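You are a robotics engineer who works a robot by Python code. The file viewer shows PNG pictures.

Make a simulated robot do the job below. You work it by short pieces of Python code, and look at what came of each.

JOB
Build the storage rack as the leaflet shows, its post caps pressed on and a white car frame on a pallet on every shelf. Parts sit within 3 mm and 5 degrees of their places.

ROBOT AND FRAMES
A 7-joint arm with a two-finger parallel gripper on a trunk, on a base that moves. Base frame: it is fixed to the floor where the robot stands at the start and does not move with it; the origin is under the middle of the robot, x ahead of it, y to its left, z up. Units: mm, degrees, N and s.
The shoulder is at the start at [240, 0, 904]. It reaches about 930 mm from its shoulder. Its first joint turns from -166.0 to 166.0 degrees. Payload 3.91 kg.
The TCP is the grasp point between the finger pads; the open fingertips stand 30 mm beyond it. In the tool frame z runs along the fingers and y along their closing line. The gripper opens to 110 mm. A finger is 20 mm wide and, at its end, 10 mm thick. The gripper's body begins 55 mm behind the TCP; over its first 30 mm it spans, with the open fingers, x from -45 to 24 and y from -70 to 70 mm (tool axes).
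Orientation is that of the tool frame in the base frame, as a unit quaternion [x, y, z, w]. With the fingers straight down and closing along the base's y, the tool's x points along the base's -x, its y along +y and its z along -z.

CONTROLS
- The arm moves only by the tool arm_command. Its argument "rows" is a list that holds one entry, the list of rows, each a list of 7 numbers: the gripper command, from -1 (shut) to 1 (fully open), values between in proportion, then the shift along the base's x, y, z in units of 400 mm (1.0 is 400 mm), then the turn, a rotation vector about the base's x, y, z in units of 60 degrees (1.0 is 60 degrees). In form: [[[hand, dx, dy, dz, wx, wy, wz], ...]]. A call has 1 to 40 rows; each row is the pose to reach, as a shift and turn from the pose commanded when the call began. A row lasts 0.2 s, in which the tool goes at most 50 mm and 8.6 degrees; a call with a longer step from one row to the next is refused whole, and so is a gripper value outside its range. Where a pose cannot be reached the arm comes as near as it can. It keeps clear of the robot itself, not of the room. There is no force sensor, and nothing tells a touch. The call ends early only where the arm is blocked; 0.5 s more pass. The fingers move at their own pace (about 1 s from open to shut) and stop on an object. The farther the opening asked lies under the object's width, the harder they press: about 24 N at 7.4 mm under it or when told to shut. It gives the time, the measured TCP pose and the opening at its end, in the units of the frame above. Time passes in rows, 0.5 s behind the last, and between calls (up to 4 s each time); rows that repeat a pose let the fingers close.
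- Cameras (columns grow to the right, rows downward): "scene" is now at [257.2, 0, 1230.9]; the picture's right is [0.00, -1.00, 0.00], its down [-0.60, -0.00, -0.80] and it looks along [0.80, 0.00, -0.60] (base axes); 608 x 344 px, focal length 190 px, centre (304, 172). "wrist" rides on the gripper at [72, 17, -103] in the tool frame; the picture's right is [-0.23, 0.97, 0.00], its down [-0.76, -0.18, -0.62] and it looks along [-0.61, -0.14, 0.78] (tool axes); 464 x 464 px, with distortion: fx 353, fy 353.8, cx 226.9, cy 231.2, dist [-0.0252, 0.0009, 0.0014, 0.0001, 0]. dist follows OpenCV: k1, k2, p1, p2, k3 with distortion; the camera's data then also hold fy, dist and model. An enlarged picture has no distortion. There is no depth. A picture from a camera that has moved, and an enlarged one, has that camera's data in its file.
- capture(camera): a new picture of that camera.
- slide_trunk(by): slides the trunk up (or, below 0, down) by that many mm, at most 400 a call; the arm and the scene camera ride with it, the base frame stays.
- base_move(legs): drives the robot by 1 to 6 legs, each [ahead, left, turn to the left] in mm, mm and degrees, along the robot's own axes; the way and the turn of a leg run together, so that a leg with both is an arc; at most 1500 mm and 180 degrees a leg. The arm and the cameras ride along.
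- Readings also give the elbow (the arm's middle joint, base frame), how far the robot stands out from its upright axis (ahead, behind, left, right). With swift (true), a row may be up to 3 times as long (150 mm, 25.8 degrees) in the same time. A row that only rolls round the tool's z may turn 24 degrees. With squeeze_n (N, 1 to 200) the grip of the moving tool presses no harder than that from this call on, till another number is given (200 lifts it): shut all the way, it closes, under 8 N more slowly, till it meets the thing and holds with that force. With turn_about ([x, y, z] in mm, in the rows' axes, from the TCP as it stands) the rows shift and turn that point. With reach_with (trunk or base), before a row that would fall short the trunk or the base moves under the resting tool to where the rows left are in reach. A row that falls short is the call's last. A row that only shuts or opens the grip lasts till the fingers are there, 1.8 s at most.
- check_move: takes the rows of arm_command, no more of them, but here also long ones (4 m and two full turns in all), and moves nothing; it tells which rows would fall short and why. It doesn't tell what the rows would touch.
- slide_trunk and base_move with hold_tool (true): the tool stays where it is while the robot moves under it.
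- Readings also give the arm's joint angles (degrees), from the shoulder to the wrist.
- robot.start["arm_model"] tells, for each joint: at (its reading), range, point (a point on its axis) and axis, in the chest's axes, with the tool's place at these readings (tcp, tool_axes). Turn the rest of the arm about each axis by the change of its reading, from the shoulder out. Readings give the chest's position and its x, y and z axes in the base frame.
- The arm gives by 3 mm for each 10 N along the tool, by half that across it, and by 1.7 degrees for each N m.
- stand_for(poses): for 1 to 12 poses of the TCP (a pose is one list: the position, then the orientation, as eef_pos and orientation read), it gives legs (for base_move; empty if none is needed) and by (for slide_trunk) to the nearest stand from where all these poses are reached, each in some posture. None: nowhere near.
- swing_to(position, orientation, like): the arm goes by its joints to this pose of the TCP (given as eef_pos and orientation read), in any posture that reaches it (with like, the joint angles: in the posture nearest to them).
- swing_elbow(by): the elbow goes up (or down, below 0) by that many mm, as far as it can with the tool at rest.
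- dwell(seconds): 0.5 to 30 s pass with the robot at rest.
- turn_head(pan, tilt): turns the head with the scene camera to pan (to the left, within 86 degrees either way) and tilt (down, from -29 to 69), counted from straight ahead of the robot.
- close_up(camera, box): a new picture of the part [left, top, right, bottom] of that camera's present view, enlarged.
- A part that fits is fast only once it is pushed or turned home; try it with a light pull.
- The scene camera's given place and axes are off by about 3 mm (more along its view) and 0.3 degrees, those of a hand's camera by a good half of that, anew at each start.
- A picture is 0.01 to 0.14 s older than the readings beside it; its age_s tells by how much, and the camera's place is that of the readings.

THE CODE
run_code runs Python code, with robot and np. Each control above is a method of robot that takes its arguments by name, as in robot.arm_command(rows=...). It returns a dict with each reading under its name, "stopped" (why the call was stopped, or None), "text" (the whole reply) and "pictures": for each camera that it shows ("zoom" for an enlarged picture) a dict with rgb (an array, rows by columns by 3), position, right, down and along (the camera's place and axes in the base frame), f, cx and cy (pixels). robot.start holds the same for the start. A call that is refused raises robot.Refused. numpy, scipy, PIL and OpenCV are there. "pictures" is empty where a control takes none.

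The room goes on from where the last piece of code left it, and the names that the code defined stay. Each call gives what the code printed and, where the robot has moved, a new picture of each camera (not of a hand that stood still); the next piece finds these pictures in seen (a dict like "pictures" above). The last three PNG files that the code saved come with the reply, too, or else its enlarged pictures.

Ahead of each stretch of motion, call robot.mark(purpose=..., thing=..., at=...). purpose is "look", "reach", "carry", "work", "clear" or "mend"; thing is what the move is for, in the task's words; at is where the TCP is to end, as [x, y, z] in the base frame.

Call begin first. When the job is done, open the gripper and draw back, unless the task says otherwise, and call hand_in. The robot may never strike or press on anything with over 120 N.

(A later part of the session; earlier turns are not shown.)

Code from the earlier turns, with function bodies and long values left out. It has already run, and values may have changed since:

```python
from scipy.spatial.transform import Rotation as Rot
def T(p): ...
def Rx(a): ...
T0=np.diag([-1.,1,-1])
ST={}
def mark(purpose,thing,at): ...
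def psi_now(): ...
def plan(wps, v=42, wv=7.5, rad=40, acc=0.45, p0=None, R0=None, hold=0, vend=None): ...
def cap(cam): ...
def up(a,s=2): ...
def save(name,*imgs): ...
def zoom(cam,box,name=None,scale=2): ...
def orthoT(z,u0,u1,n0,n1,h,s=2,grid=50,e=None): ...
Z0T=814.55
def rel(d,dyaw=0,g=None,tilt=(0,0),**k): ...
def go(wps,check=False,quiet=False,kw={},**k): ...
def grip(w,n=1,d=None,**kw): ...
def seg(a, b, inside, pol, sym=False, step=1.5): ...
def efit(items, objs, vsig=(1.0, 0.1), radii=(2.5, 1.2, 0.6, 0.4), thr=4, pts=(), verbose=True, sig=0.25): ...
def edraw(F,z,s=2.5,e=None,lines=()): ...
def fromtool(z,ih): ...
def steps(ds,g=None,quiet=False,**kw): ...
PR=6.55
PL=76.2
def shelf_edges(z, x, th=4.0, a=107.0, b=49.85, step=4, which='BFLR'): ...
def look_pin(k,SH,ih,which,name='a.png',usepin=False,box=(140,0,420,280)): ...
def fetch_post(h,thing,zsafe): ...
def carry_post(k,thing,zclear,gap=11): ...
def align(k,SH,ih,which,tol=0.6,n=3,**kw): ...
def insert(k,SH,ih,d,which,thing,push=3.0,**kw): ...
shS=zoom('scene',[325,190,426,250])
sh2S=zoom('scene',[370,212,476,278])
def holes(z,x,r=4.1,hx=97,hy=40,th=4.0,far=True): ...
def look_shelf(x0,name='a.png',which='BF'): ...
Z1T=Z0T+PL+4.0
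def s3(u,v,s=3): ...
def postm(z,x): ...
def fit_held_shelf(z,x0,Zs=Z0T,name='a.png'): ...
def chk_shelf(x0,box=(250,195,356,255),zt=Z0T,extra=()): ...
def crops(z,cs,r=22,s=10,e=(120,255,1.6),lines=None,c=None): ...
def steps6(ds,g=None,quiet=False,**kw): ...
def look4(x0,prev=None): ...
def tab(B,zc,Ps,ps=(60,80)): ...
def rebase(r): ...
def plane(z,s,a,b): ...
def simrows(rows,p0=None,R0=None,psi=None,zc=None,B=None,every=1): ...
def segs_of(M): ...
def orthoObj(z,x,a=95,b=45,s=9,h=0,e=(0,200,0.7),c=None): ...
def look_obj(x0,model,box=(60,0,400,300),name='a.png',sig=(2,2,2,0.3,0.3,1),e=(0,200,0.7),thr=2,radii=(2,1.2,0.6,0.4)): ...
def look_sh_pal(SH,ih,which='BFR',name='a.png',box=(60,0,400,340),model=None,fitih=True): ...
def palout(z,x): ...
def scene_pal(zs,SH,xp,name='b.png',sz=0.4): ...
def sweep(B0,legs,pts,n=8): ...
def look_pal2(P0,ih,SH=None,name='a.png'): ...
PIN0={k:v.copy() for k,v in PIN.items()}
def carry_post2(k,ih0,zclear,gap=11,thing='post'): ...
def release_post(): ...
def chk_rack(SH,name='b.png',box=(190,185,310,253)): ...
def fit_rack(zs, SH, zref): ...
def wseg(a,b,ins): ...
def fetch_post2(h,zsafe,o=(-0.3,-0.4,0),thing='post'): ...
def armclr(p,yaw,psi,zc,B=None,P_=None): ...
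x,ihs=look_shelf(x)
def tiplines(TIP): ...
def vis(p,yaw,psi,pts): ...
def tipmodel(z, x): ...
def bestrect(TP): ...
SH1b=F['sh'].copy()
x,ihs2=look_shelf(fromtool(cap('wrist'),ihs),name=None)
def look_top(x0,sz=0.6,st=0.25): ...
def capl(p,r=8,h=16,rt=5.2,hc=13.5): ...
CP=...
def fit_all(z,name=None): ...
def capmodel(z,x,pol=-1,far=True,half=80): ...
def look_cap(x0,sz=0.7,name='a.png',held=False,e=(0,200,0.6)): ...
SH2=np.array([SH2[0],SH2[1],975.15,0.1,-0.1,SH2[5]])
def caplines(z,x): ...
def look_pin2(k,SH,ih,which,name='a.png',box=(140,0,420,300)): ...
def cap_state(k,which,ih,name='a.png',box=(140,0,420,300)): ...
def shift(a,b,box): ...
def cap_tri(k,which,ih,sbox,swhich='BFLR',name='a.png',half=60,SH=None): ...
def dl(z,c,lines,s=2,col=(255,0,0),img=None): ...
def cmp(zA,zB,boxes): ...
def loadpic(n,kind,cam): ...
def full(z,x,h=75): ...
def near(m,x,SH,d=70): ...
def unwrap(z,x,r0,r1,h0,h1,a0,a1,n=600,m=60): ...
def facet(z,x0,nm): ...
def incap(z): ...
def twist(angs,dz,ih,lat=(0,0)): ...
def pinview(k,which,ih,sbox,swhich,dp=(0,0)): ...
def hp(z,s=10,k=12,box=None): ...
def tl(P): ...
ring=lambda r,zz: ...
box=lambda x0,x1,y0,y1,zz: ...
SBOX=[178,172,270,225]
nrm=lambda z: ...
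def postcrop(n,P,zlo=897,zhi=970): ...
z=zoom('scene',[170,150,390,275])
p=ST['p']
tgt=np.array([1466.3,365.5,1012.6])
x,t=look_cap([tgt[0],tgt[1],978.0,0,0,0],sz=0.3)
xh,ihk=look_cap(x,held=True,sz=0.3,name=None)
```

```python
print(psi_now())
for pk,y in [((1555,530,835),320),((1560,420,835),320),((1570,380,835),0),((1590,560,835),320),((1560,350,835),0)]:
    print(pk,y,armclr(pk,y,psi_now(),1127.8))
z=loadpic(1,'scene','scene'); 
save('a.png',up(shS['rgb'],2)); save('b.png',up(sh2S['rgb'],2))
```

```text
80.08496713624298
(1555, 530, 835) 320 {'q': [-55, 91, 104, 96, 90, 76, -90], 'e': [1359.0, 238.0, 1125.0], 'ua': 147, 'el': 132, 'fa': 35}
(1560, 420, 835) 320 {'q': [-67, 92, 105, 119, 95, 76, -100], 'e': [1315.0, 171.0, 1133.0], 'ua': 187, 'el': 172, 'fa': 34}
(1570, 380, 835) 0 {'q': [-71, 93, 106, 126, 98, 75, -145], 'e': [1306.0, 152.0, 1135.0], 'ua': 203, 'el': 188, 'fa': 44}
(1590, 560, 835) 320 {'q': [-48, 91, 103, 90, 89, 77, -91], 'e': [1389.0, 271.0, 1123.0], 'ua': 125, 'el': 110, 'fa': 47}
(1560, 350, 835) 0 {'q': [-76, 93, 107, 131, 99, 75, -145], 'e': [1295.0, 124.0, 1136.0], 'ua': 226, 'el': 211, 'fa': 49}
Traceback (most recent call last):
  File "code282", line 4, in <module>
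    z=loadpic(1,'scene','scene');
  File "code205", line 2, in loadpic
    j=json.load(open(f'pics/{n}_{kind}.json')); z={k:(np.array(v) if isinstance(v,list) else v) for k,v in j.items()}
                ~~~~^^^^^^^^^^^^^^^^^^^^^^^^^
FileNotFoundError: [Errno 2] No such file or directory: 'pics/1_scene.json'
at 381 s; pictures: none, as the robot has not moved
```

```python
p=ST['p']; PKC=np.array([1590,560,800.0])
mark('mend','third post cap',PKC+[0,0,35])
wps=[((p[0],p[1],1045),320,0),((1575,520,1045),320,0),((1590,560,920),320,0),((1590,560,842),320,0)]
rows=plan(wps,rad=[14,70,30],vend=8); 
for r_ in rows[::2]:
    pp=p+T(np.array(r_[1:4])*400); print(pp.round(),armclr(pp,320,80,1127.8)['fa'])
go(wps,rad=[14,70,30],vend=8,check=True)
zs=zoom('scene',[262,170,318,205]); save('b.png',up(zs['rgb'],2))
```

```text
[1469.  366. 1027.] 197
[1498.  408. 1045.] 213
[1543.  474. 1044.] 208
[1578.  530. 1005.] 176
[1588.  555.  932.] 121
[1590.  560.  874.] 77
[1590.  560.  846.] 55
t 384.4 p [1589.6   561.06  843.53] eef [1587.42  561.5   844.3 ] yaw -39.67 zaxis deg [-0.11  0.04] w 13.9 | q [-48.  92. 104.  90.  88.  76. -91.] elb [1392.  272. 1137.] chest z 1129.6 stopped None
   meas-cmd [-0.02 -0.09  0.22] eef-cmd [-2.2   0.36  0.99] rot [-0.12  0.16  0.44]
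at 384 s; pictures: scene, wrist, b.png
```

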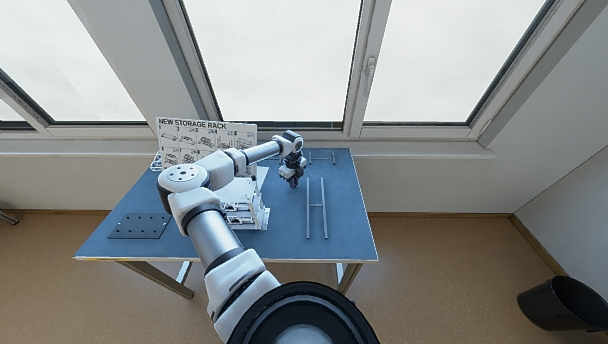

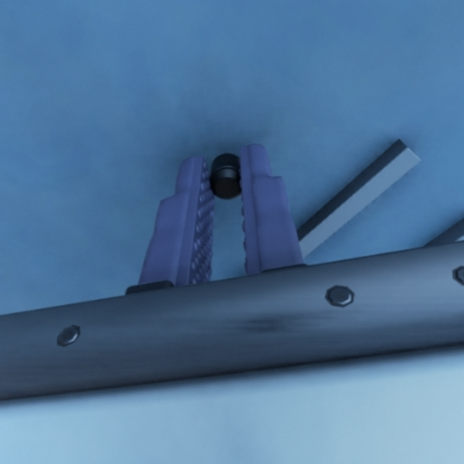

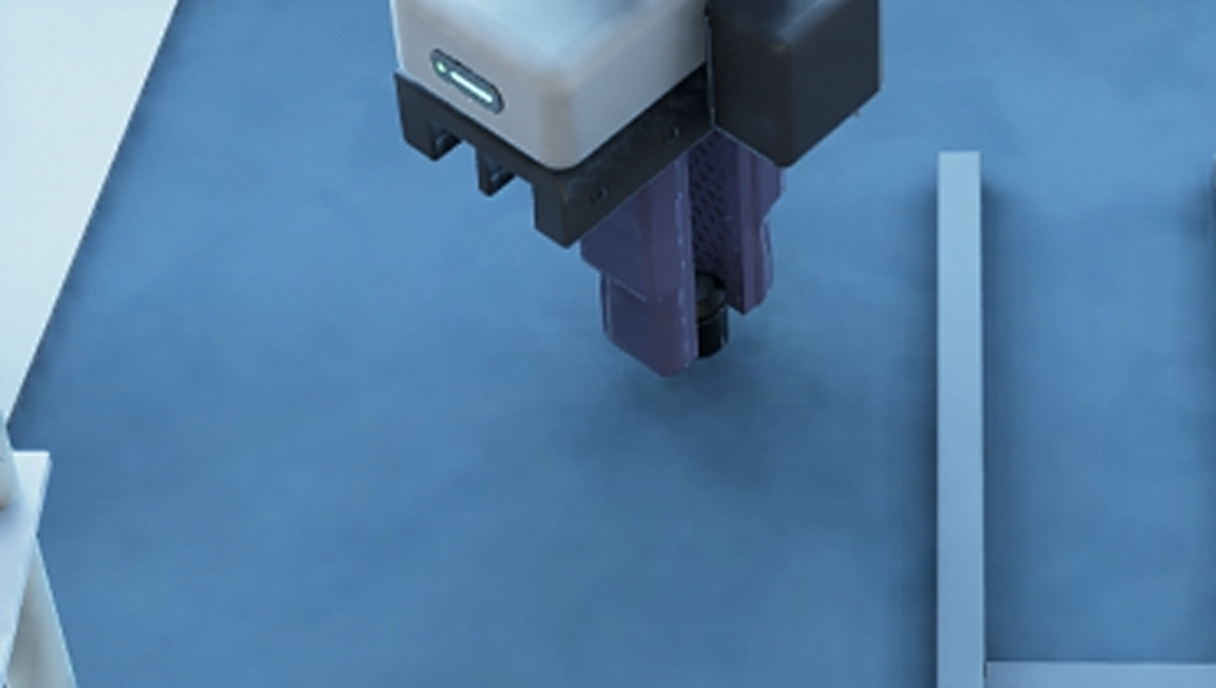

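```python
steps([(0,0,-4),(0,0,-7.5),(0,0,-9.5)])
zs=zoom('scene',[278,175,308,195]); save('b.png',up(zs['rgb'],2))
```

```text
t 385.3 p [1588.89  559.89  833.8 ] eef [1588.49  561.12  834.7 ] yaw -39.72 zaxis deg [-0.11 -0.03] w 13.9 | q [-48.  92. 105.  89.  88.  75. -90.] elb [1389.  271. 1132.] chest z 1129.8 stopped None
   meas-cmd [-0.73 -1.26 -0.01] eef-cmd [-1.13 -0.03  0.89] rot [-0.19  0.16  0.39]
at 385 s; pictures: scene, wrist, b.png
```

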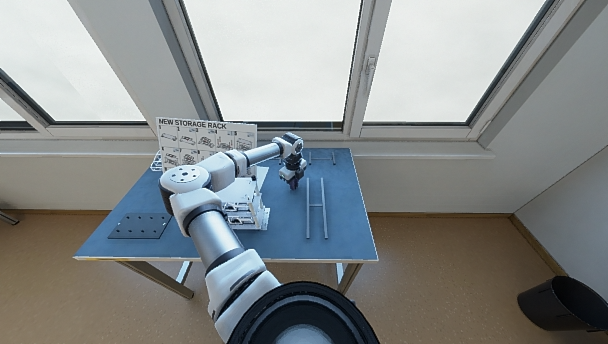

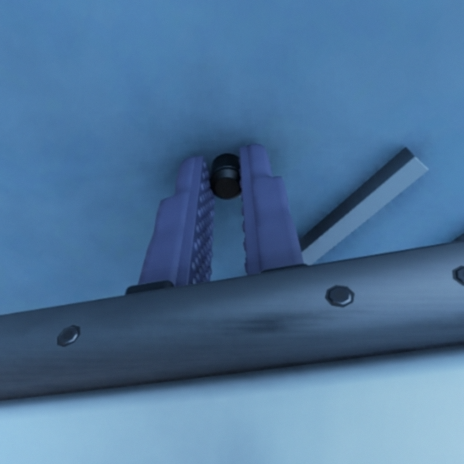

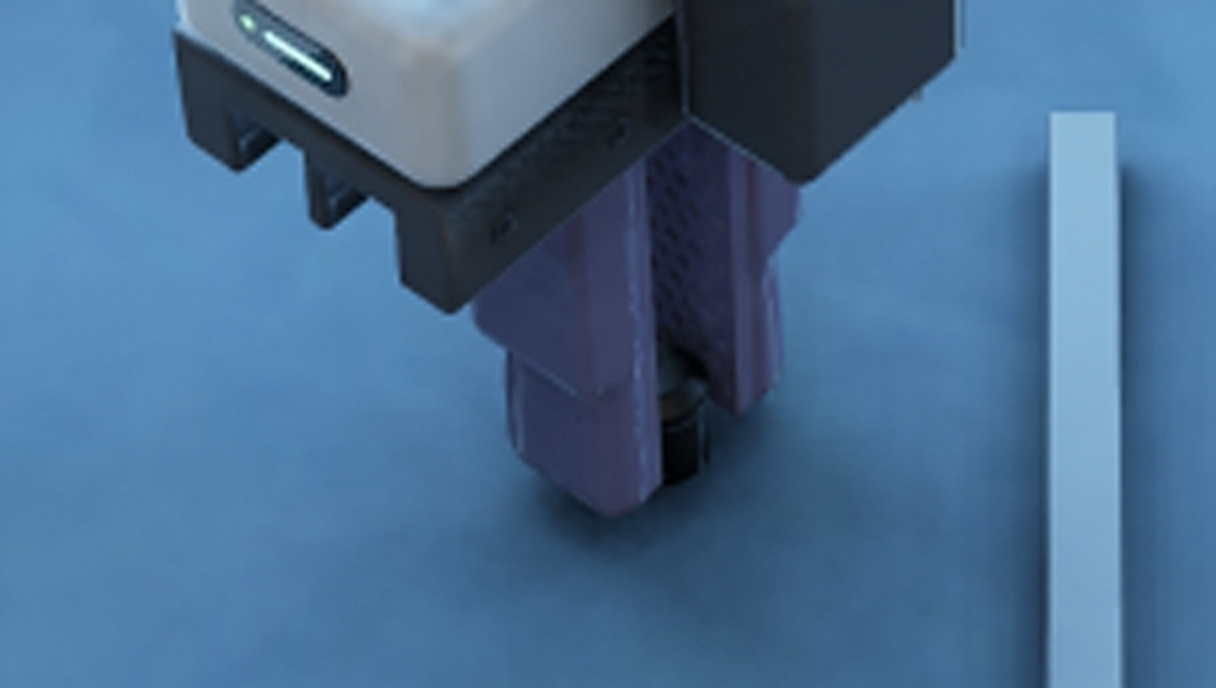

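```python
print(ihs,ihs2)
steps([(0,0,-1.5)],quiet=True); print(ST['p']-ST['cp'],ST['pe']-ST['cp'])
mark('clear','third post cap',ST['p']+[0,0,40])
grip(32)
xc2,t=look_cap(fromtool(cap('wrist'),ihk)*[1,1,1,0,0,0],sz=0.5,name='c.png')
p=ST['p']
mark('mend','top shelf',(1370,405.5,1004))
wps=[((p[0],p[1],900),320,36),((1580,545,1055),330,80),((1370,405.5,1062),360,110),((1370,405.5,1042),360,110)]
go(wps,rad=[30,70,14],vend=10,check=True)
zw=zoom('wrist',[20,0,440,300]); save('a.png',up(zw['rgb'],2))
```

```text
(array([ 0.47, -0.01, 26.98]), array([[-1.  , -0.  ,  0.  ],
       [-0.  ,  1.  ,  0.01],
       [-0.  ,  0.01, -1.  ]])) (array([ 0.35, -0.09, 27.07]), array([[-1.  , -0.  ,  0.  ],
       [-0.  ,  1.  ,  0.01],
       [-0.  ,  0.01, -1.  ]]))
[-0.72 -1.15  1.5 ] [-1.04  0.02  2.39]
grip 32 -> 31.7 None [1589.14  560.66  831.38]
cap [1591.06  559.02  797.01] inl 45 62 bottom in tool [-2.51 -0.06 34.36]
t 390.3 p [1370.19  404.22 1042.51] eef [1368.84  404.17 1043.  ] yaw 0.19 zaxis deg [0.11 0.31] w 110.2 | q [ -88.  109.   87.  105.   71.   88. -106.] elb [1301.   51. 1248.] chest z 1129.4 stopped None
   meas-cmd [-0.29 -1.77 -0.42] eef-cmd [-1.64 -1.81  0.07] rot [ 0.19 -0.2   0.62]
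at 390 s; pictures: scene, wrist, c.png, a.png
```

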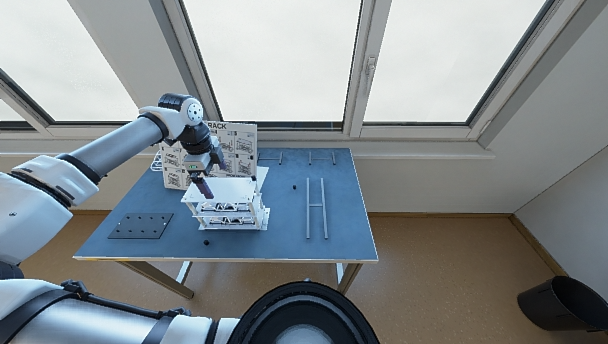

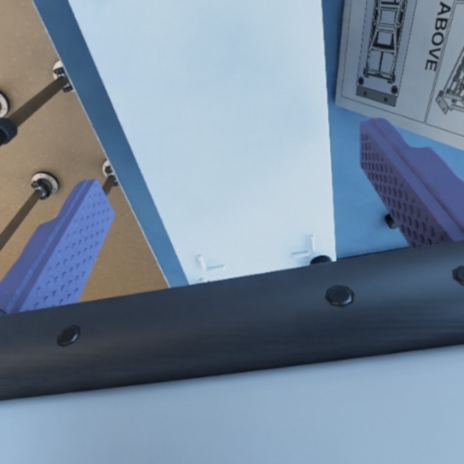

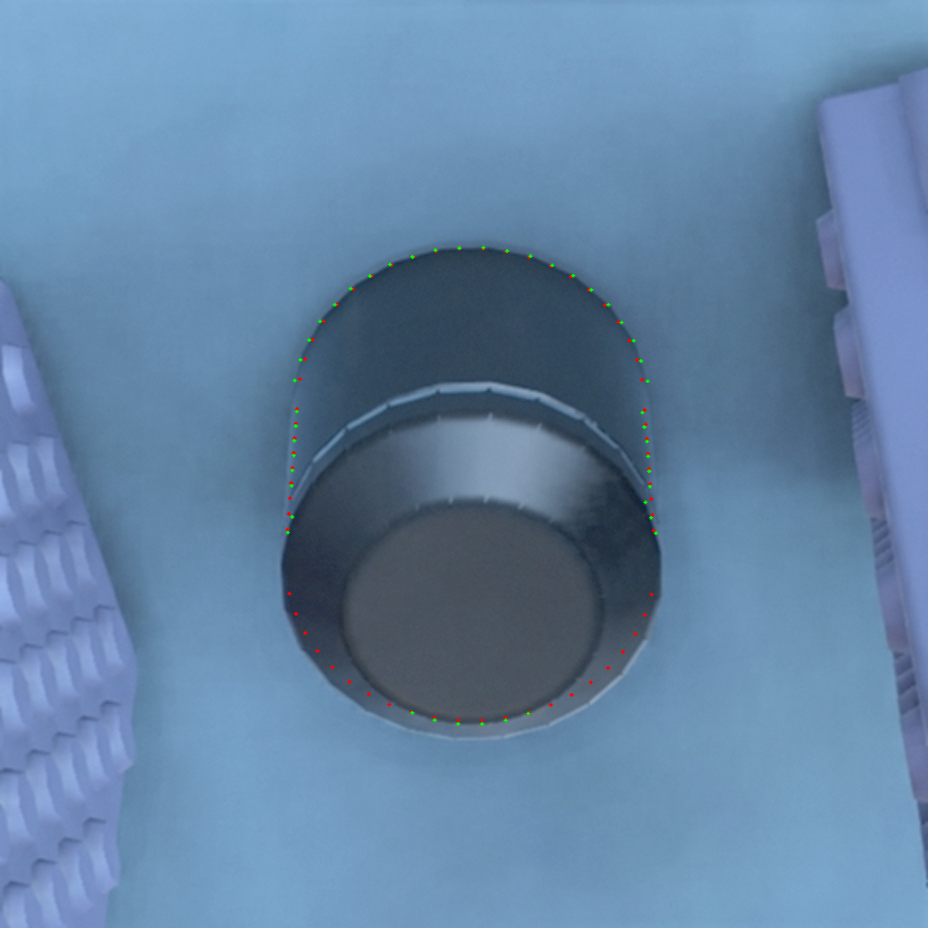

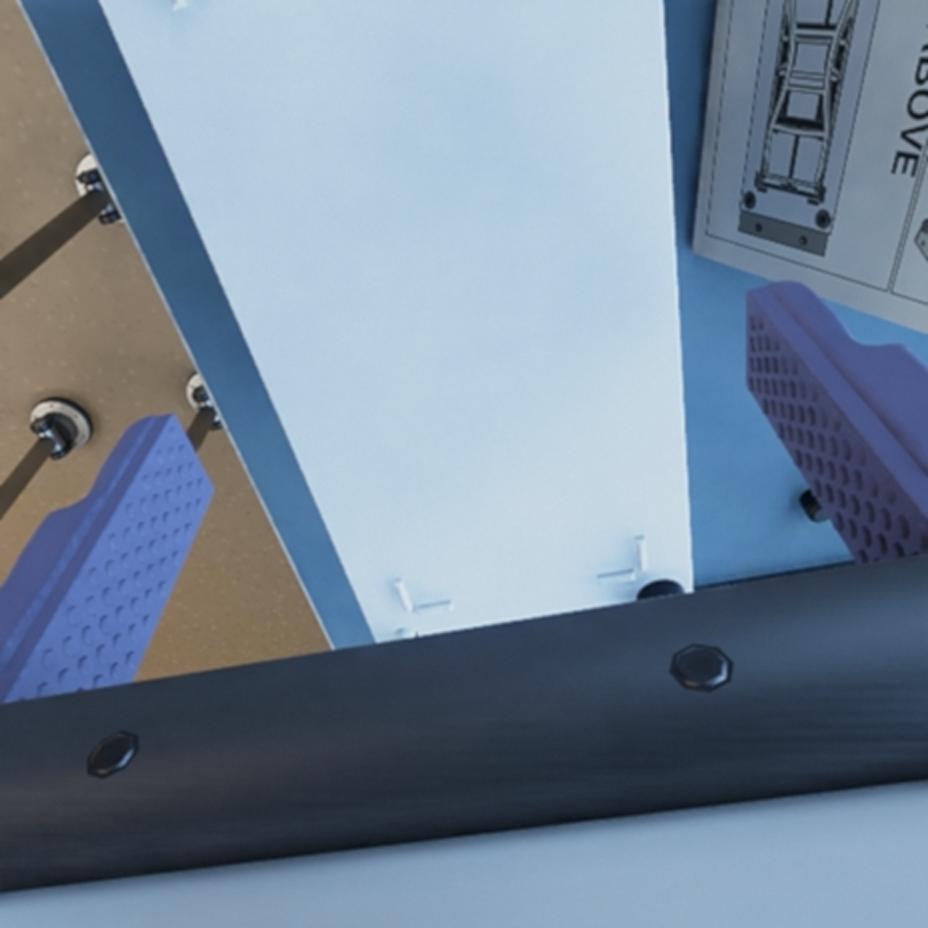

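```python
CP[2]=np.array([1590.2,559.6,814.5])
xs,ts=look_shelf(SH2+[0,0,3,0,0,0])
print(np.degrees(Rot.from_matrix(ts[1]@T0).as_rotvec()), np.degrees(Rot.from_matrix(ihs[1]@T0).as_rotvec()), np.degrees(Rot.from_matrix(ihs2[1]@T0).as_rotvec()))
save('b.png',up(shS['rgb'],2))
```

```text
shelf [1369.84  405.27  978.59    0.1    -0.03    0.19] in tool [ 0.46  0.71 63.92] 108/108
[0.21 0.08 0.  ] [ 0.36 -0.24  0.09] [ 0.36 -0.25  0.06]
at 390 s; pictures: a.png, b.png
```

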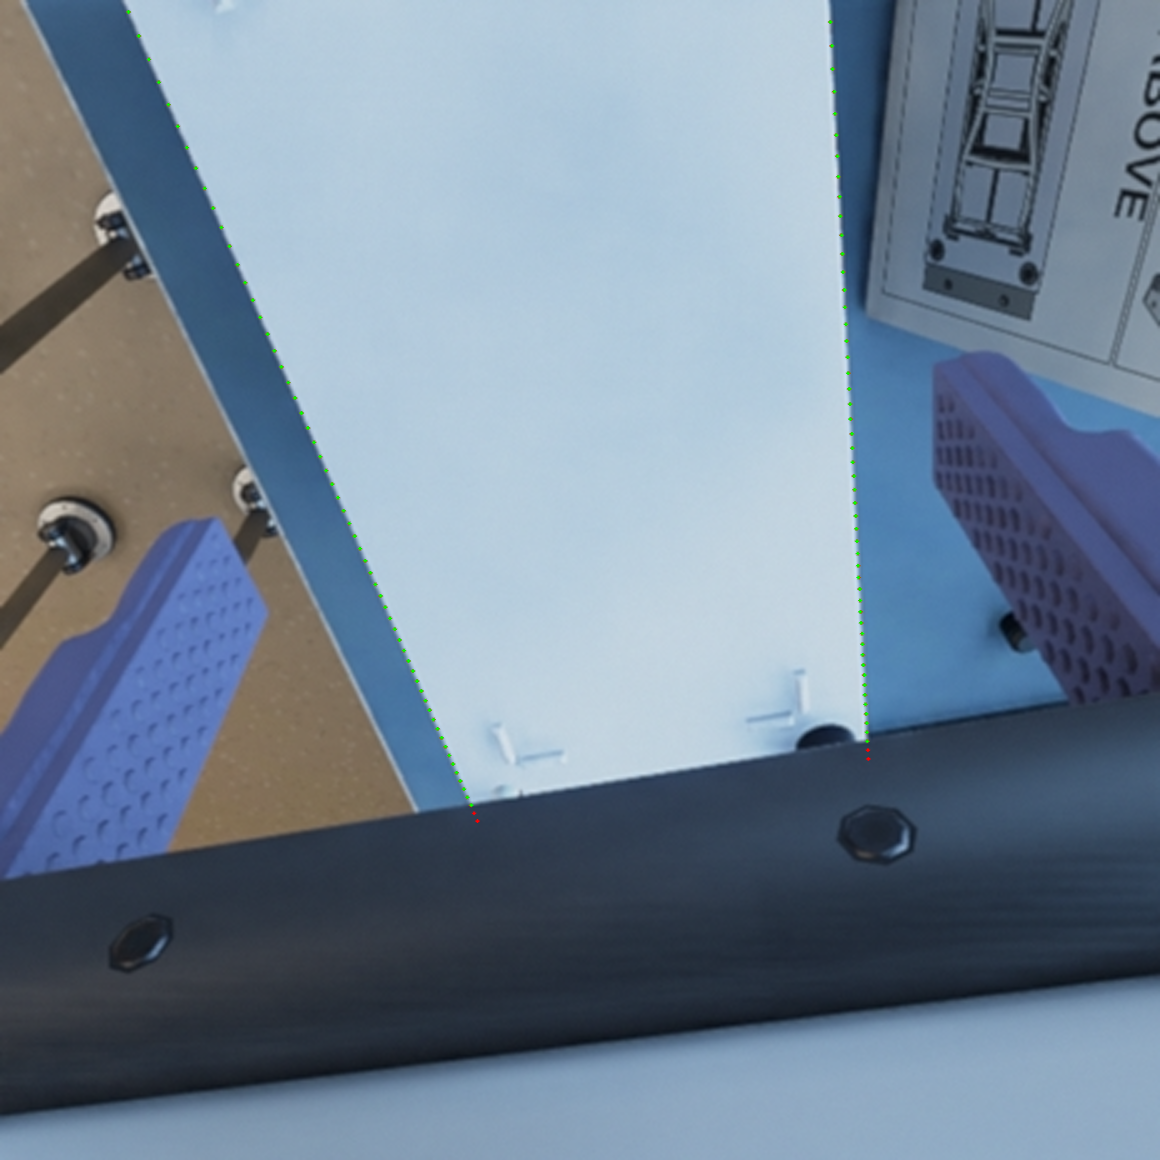

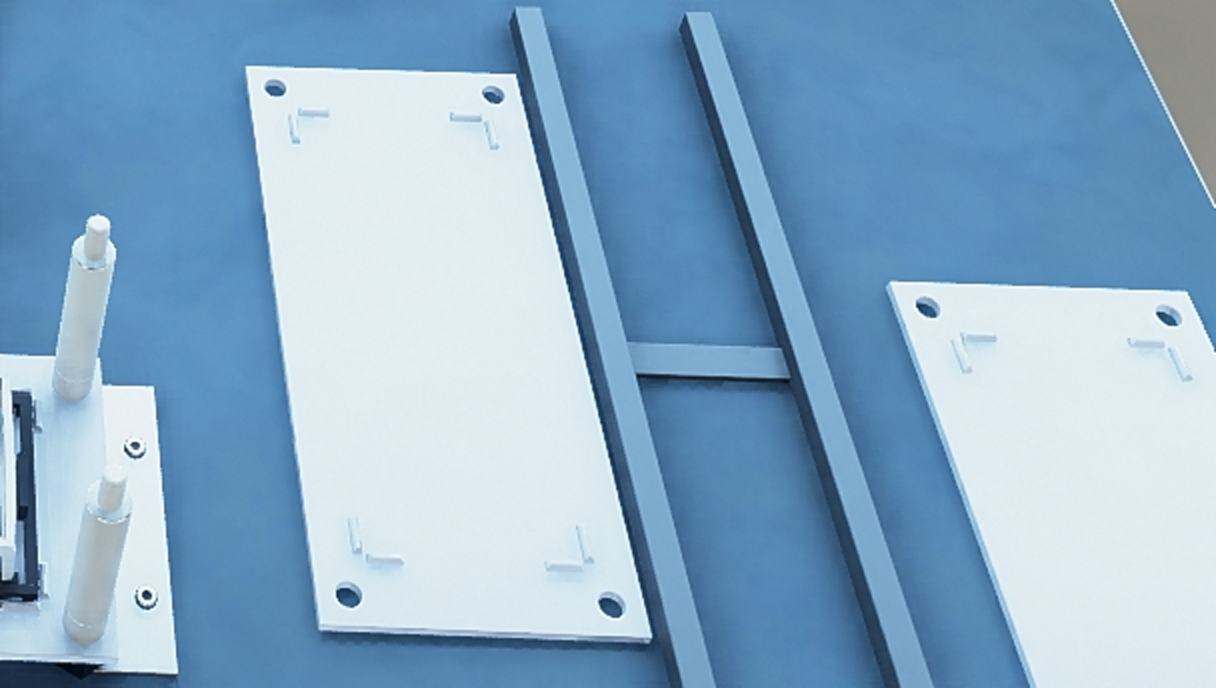

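```python
d=ST['R']@(ts[0]-[0,0,26.6]); print(d)
d[0]=0
go([rel((0,0.6,-20)),rel((0,0.6,d[2]+0.3))],vend=8)
xs,ts=look_shelf(xs)
```

```text
[ -0.39   0.91 -37.32]
t 391.5 p [1368.67  405.74 1002.97] eef [1368.13  405.5  1003.6 ] yaw 0.02 zaxis deg [0.07 0.26] w 110.2 | q [ -88.  106.   90.  106.   75.   86. -107.] elb [1294.   53. 1228.] chest z 1128.3 stopped None
   meas-cmd [-1.81 -0.85 -2.94] eef-cmd [-2.35 -1.09 -2.31] rot [ 0.14 -0.16  0.44]
shelf [1369.78  405.1   976.66    0.1     0.02    0.05] in tool [-1.08 -0.75 26.31] 82/84
at 391 s; pictures: scene, wrist, a.png
```

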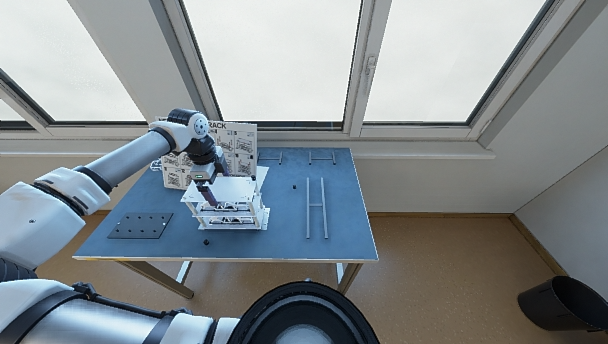

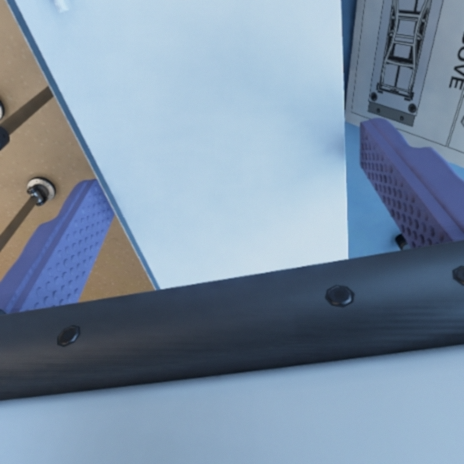

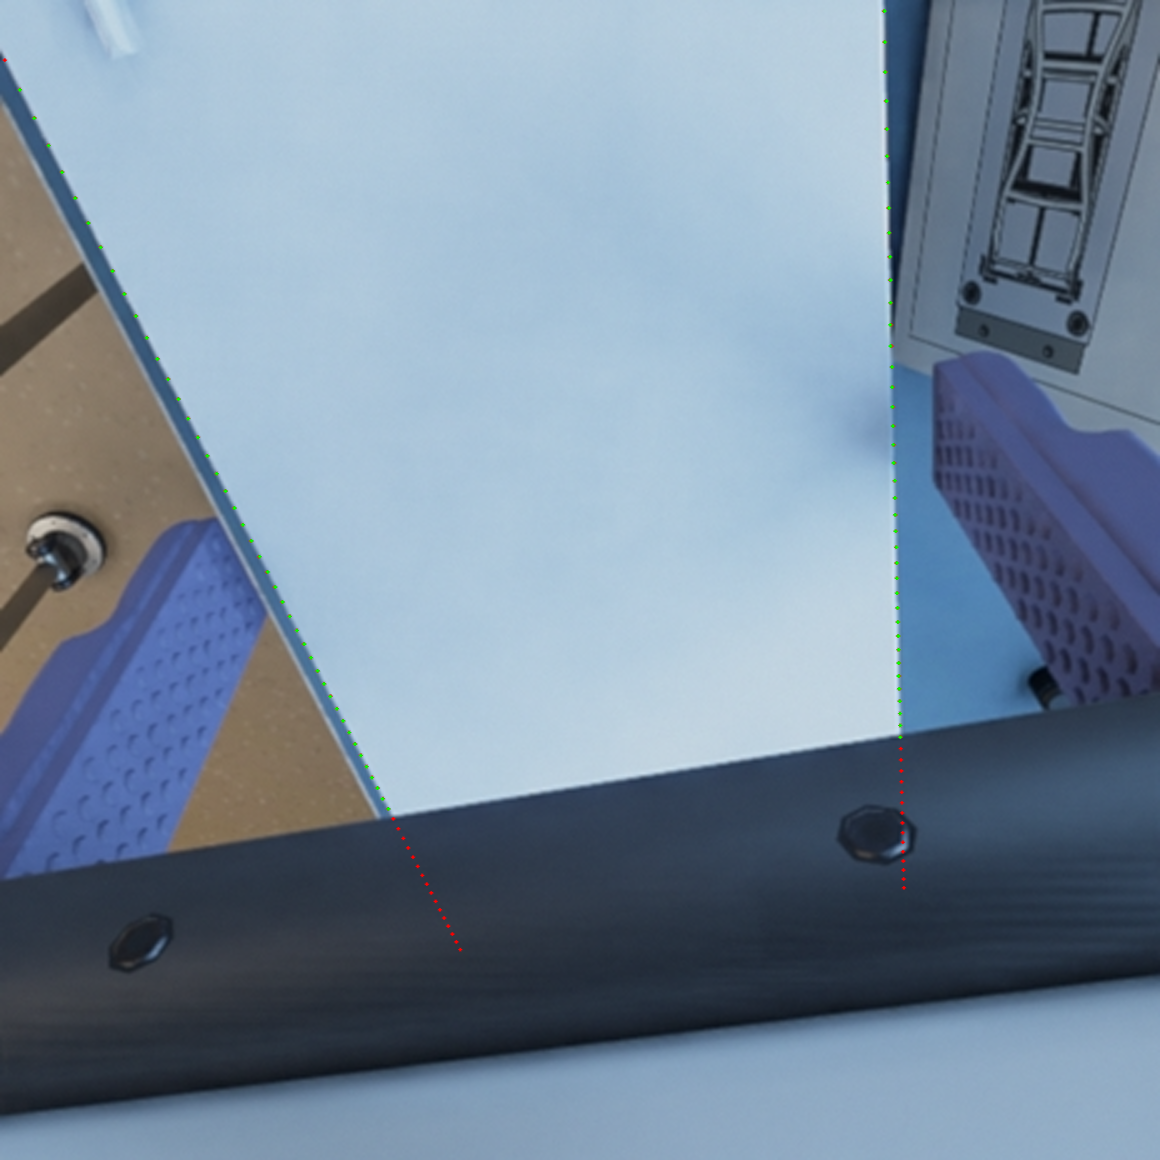

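```python
grip(90,d=np.array([0.4,-0.5,0.2]))
xs,iht=look_shelf(xs,name=None)
SB=[178,168,275,232]
zsA=zoom('scene',SB)
steps([(0,0,2),(0,0,4.5),(0,0,7)])
xs2,iht2=look_shelf(fromtool(cap('wrist'),iht),name=None)
zsB=zoom('scene',SB); save('b.png',np.vstack([up(zsA['rgb'],2),up(zsB['rgb'],2)]))
```

```text
grip 90 -> 99.4 None [1369.03  405.8  1004.41]
shelf [1369.85  405.86  977.96    0.1    -0.03    0.08] in tool [-0.74  0.   26.46] 82/85
t 393.4 p [1368.64  406.86 1012.48] eef [1369.42  406.07 1013.2 ] yaw 0.07 zaxis deg [0.21 0.16] w 99.4 | q [ -88.  106.   89.  106.   74.   86. -107.] elb [1297.   49. 1231.] chest z 1128.3 stopped None
   meas-cmd [-2.24  0.77 -0.63] eef-cmd [-1.46 -0.01  0.09] rot [ 0.04 -0.3   0.5 ]
shelf [1369.49  406.86  986.01    0.13   -0.1     0.12] in tool [-0.76 -0.07 26.47] 84/85
at 393 s; pictures: scene, wrist, b.png
```

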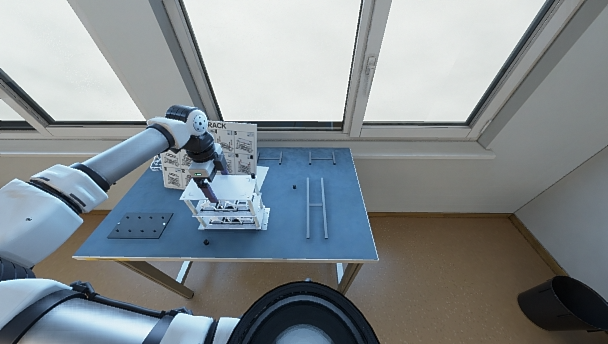

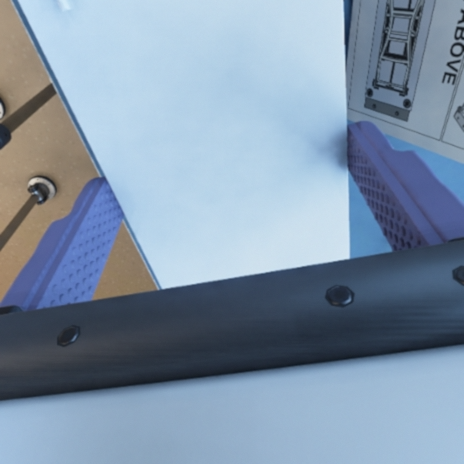

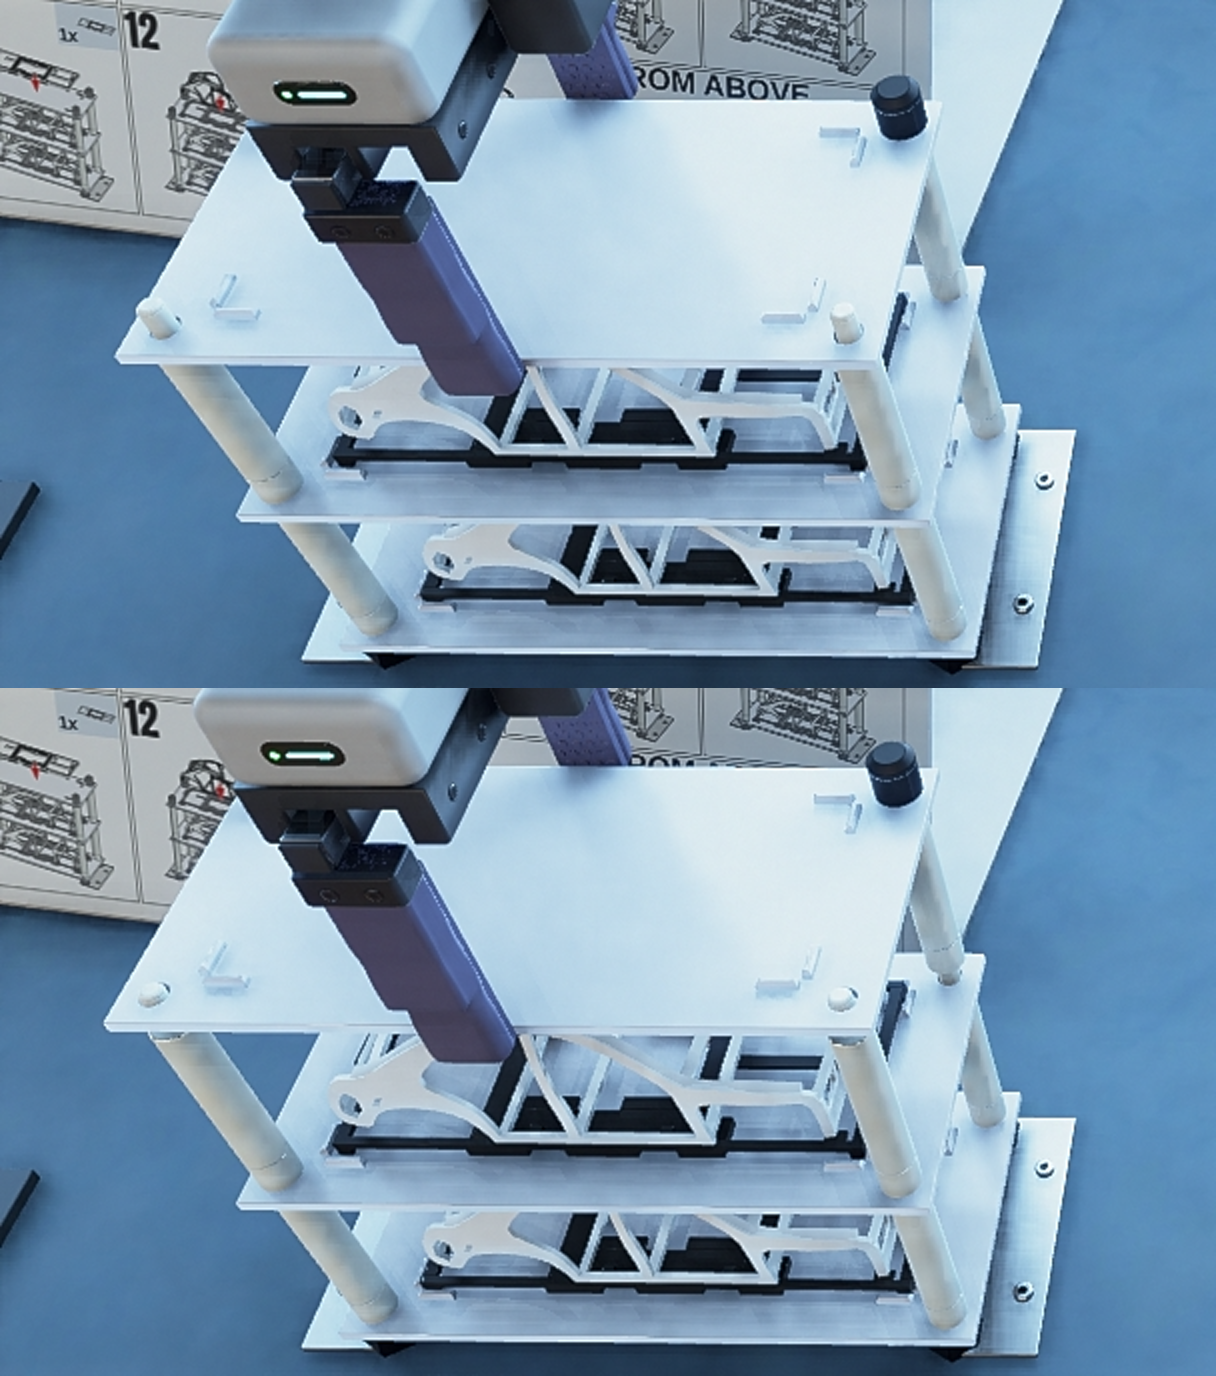

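```python
steps([(0,-0.3,3),(0,-0.3,7),(0,-0.3,12)],quiet=True)
xs2,iht2=look_shelf(fromtool(cap('wrist'),iht),name=None)
zsB=zoom('scene',SB); save('b.png',up(zsB['rgb'],2))
p=ST['p']
wps=[((p[0],p[1],1114),0,90),((1450,340,1118),-90,90),((1528,277,1110),-180,90),((1528,277,925),-180,90)]
rows=plan(wps,rad=[22,30,25]); print(len(rows)); simrows(rows,every=3)
print(robot.check_move(rows=[rows])['text'])
l=np.array(rows[-1]); l2=l.copy(); l2[3]-=100/400
print(robot.check_move(rows=[rows[2::3][:13]+[rows[-1],list(map(float,l2))]])['text'])
```

```text
shelf [1370.44  403.    998.03    0.16   -0.01    0.06] in tool [-0.79  0.02 26.48] 82/85
33
0 [1370.  403. 1034.] yaw 0 q [-88, 108, 87, 106, 72, 88, -107] elb [1296.   48. 1241.] arm clr 258 hand clr 143
3 [1376.  398. 1114.] yaw -7 q [-88, 113, 80, 102, 65, 94, -99] elb [1310.   45. 1277.] arm clr 311 hand clr 186
6 [1395.  383. 1115.] yaw -29 q [-90, 114, 78, 107, 64, 94, -80] elb [1310.   34. 1279.] arm clr 321 hand clr 198
9 [1415.  367. 1116.] yaw -51 q [-92, 114, 76, 111, 63, 94, -61] elb [1310.   24. 1281.] arm clr 331 hand clr 218
12 [1435.  352. 1117.] yaw -73 q [-94, 114, 73, 116, 61, 94, -42] elb [1311.   15. 1282.] arm clr 341 hand clr 232
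15 [1454.  337. 1118.] yaw -95 q [-95, 114, 71, 120, 60, 93, -24] elb [1311.    7. 1283.] arm clr 353 hand clr 251
18 [1473.  321. 1116.] yaw -117 q [-96, 113, 69, 124, 59, 93, -5] elb [1311.    0. 1283.] arm clr 364 hand clr 267
21 [1492.  306. 1114.] yaw -139 q [-97, 113, 67, 127, 58, 93, 14] elb [1311.   -5. 1283.] arm clr 377 hand clr 267
24 [1511.  291. 1112.] yaw -161 q [-97, 113, 65, 131, 56, 92, 32] elb [1311.   -9. 1282.] arm clr 390 hand clr 279
27 [1528.  277. 1083.] yaw 180 q [-97, 111, 66, 137, 59, 90, 47] elb [1306.   -8. 1271.] arm clr 389 hand clr 281
30 [1528.  277.  961.] yaw 180 q [-94, 104, 87, 144, 79, 80, 42] elb [1288.   12. 1220.] arm clr 332 hand clr 228
32 [1528.  277.  925.] yaw 180 q [-93, 102, 94, 144, 86, 78, 41] elb [1284.   20. 1203.] arm clr 316 hand clr 212
every row is in reach
every row is in reach
at 394 s; pictures: scene, wrist, b.png
```

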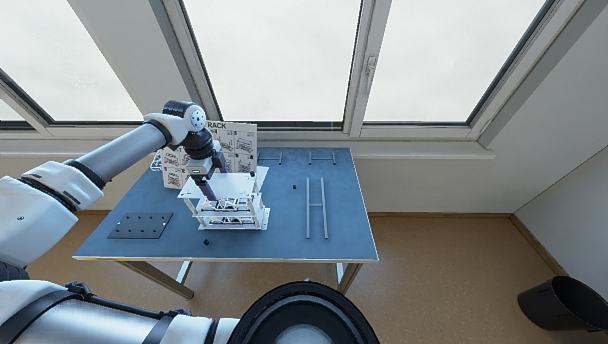

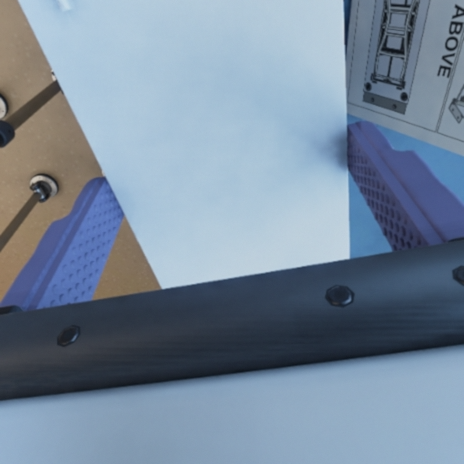

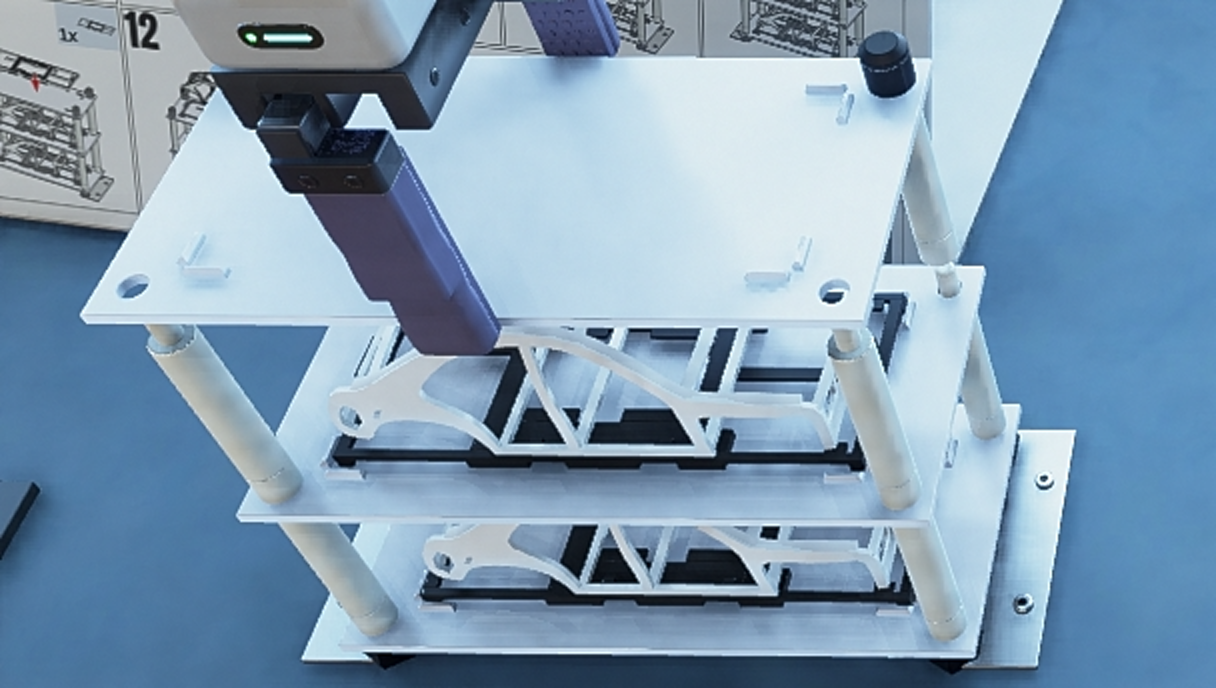

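```python
mark('mend','top shelf',(1528,287,830))
go(wps,rad=[22,30,25],vend=10)
zs=zoom('scene',[215,200,325,280]); save('b.png',up(zs['rgb'],2))
x0=fromtool(cap('wrist'),iht2); print(x0)
xs,iht3=look_shelf(x0)
```

```text
t 401.5 p [1527.03  278.79  922.58] eef [1526.81  278.19  923.6 ] yaw -179.98 zaxis deg [ 0.2  -0.08] w 99.4 | q [-94.  93.  90. 144.  88.  88.  41.] elb [1280.   13. 1142.] chest z 1125.1 stopped None
   meas-cmd [-2.24 -1.1  -3.02] eef-cmd [-2.46 -1.7  -2.  ] rot [-0.15 -0.03  0.48]
[1526.33  278.74  896.09   -0.05   -0.28 -179.96]
shelf [1526.34  278.87  896.01   -0.05   -0.29 -180.  ] in tool [-0.78 -0.11 26.56] 80/81
at 402 s; pictures: scene, wrist, b.png, a.png
```

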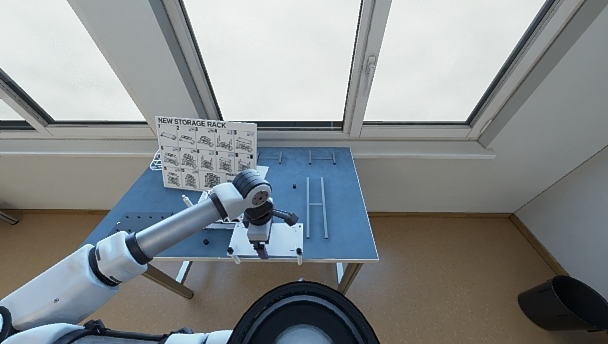

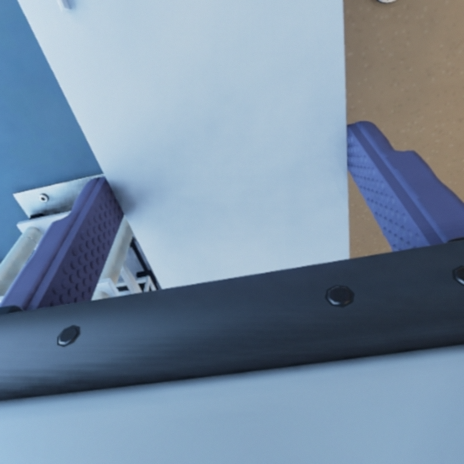

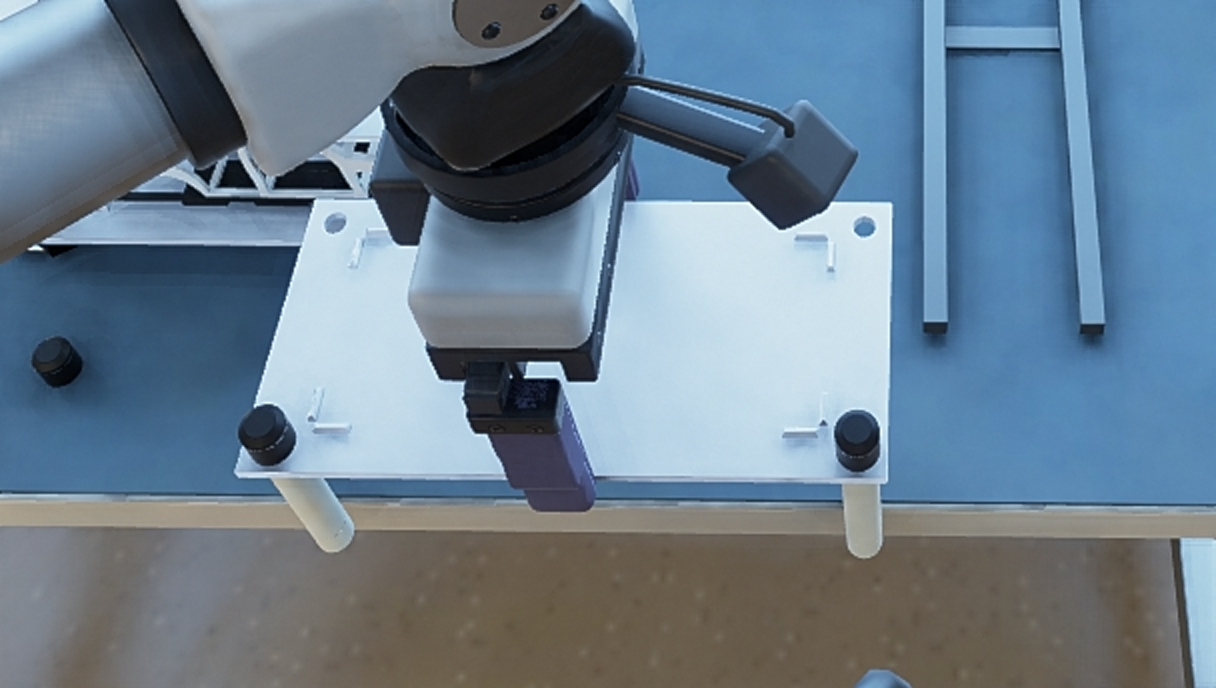

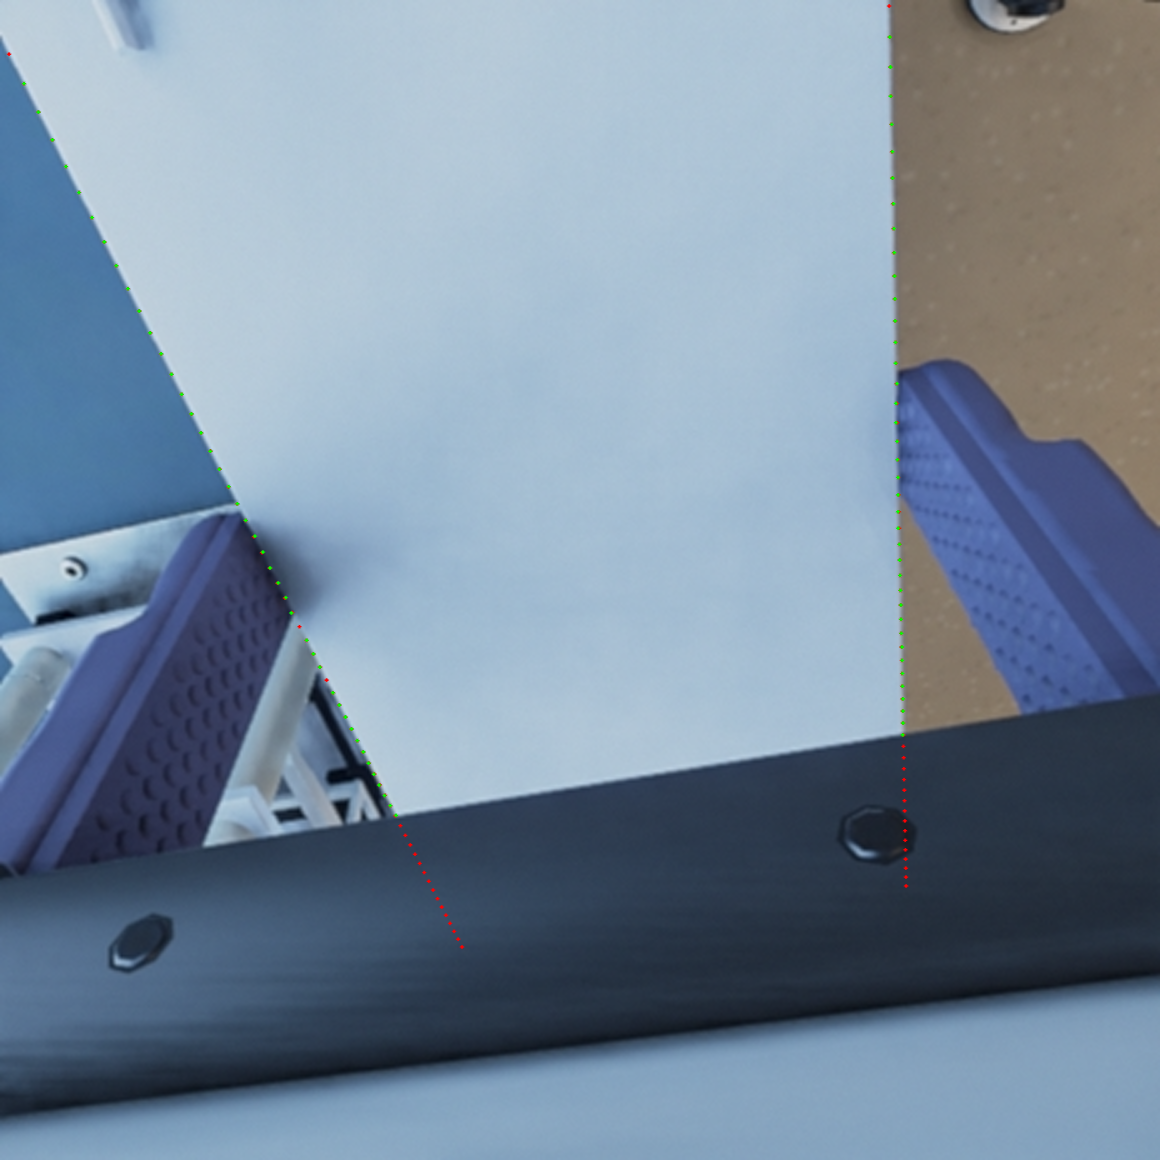

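```python
def edge_fit(x0,box=(215,205,325,275),name='a.png'):
    z=zoom('scene',box)
    em=seg((-170,0,0),(170,0,0),(0,-1,0),1,False,4)
    F=efit([(z,'sh',shelf_edges(z,x0,step=2.5)),(z,'e',em)],{'sh':(x0,[0.01]*6),'e':(np.array([1530,257.5,799.0,0,0,0]),[0.01,3,0.3,0.01,0.01,0.5])},vsig=(1.5,0.15),radii=(4,2,1,0.5))
    save(name,edraw(F,z,2)); return F
F=edge_fit(xs)
```

```text
sh [1526.34  278.87  896.01   -0.05   -0.29 -180.  ] sd [0.01 0.01 0.01 0.01 0.01 0.01]
e [1530.    257.25  799.      0.     -0.      0.05] sd [0.01 0.17 0.3  0.01 0.01 0.03]
 views [('scene', [1.08, -1.53, 2.08, -0.2, -0.01, 0.05])]
 edges [('scene', 'sh', '258/263/324', 0.08), ('scene', 'e', '67/68/85', 0.09)] pts []
at 402 s; pictures: a.png
```

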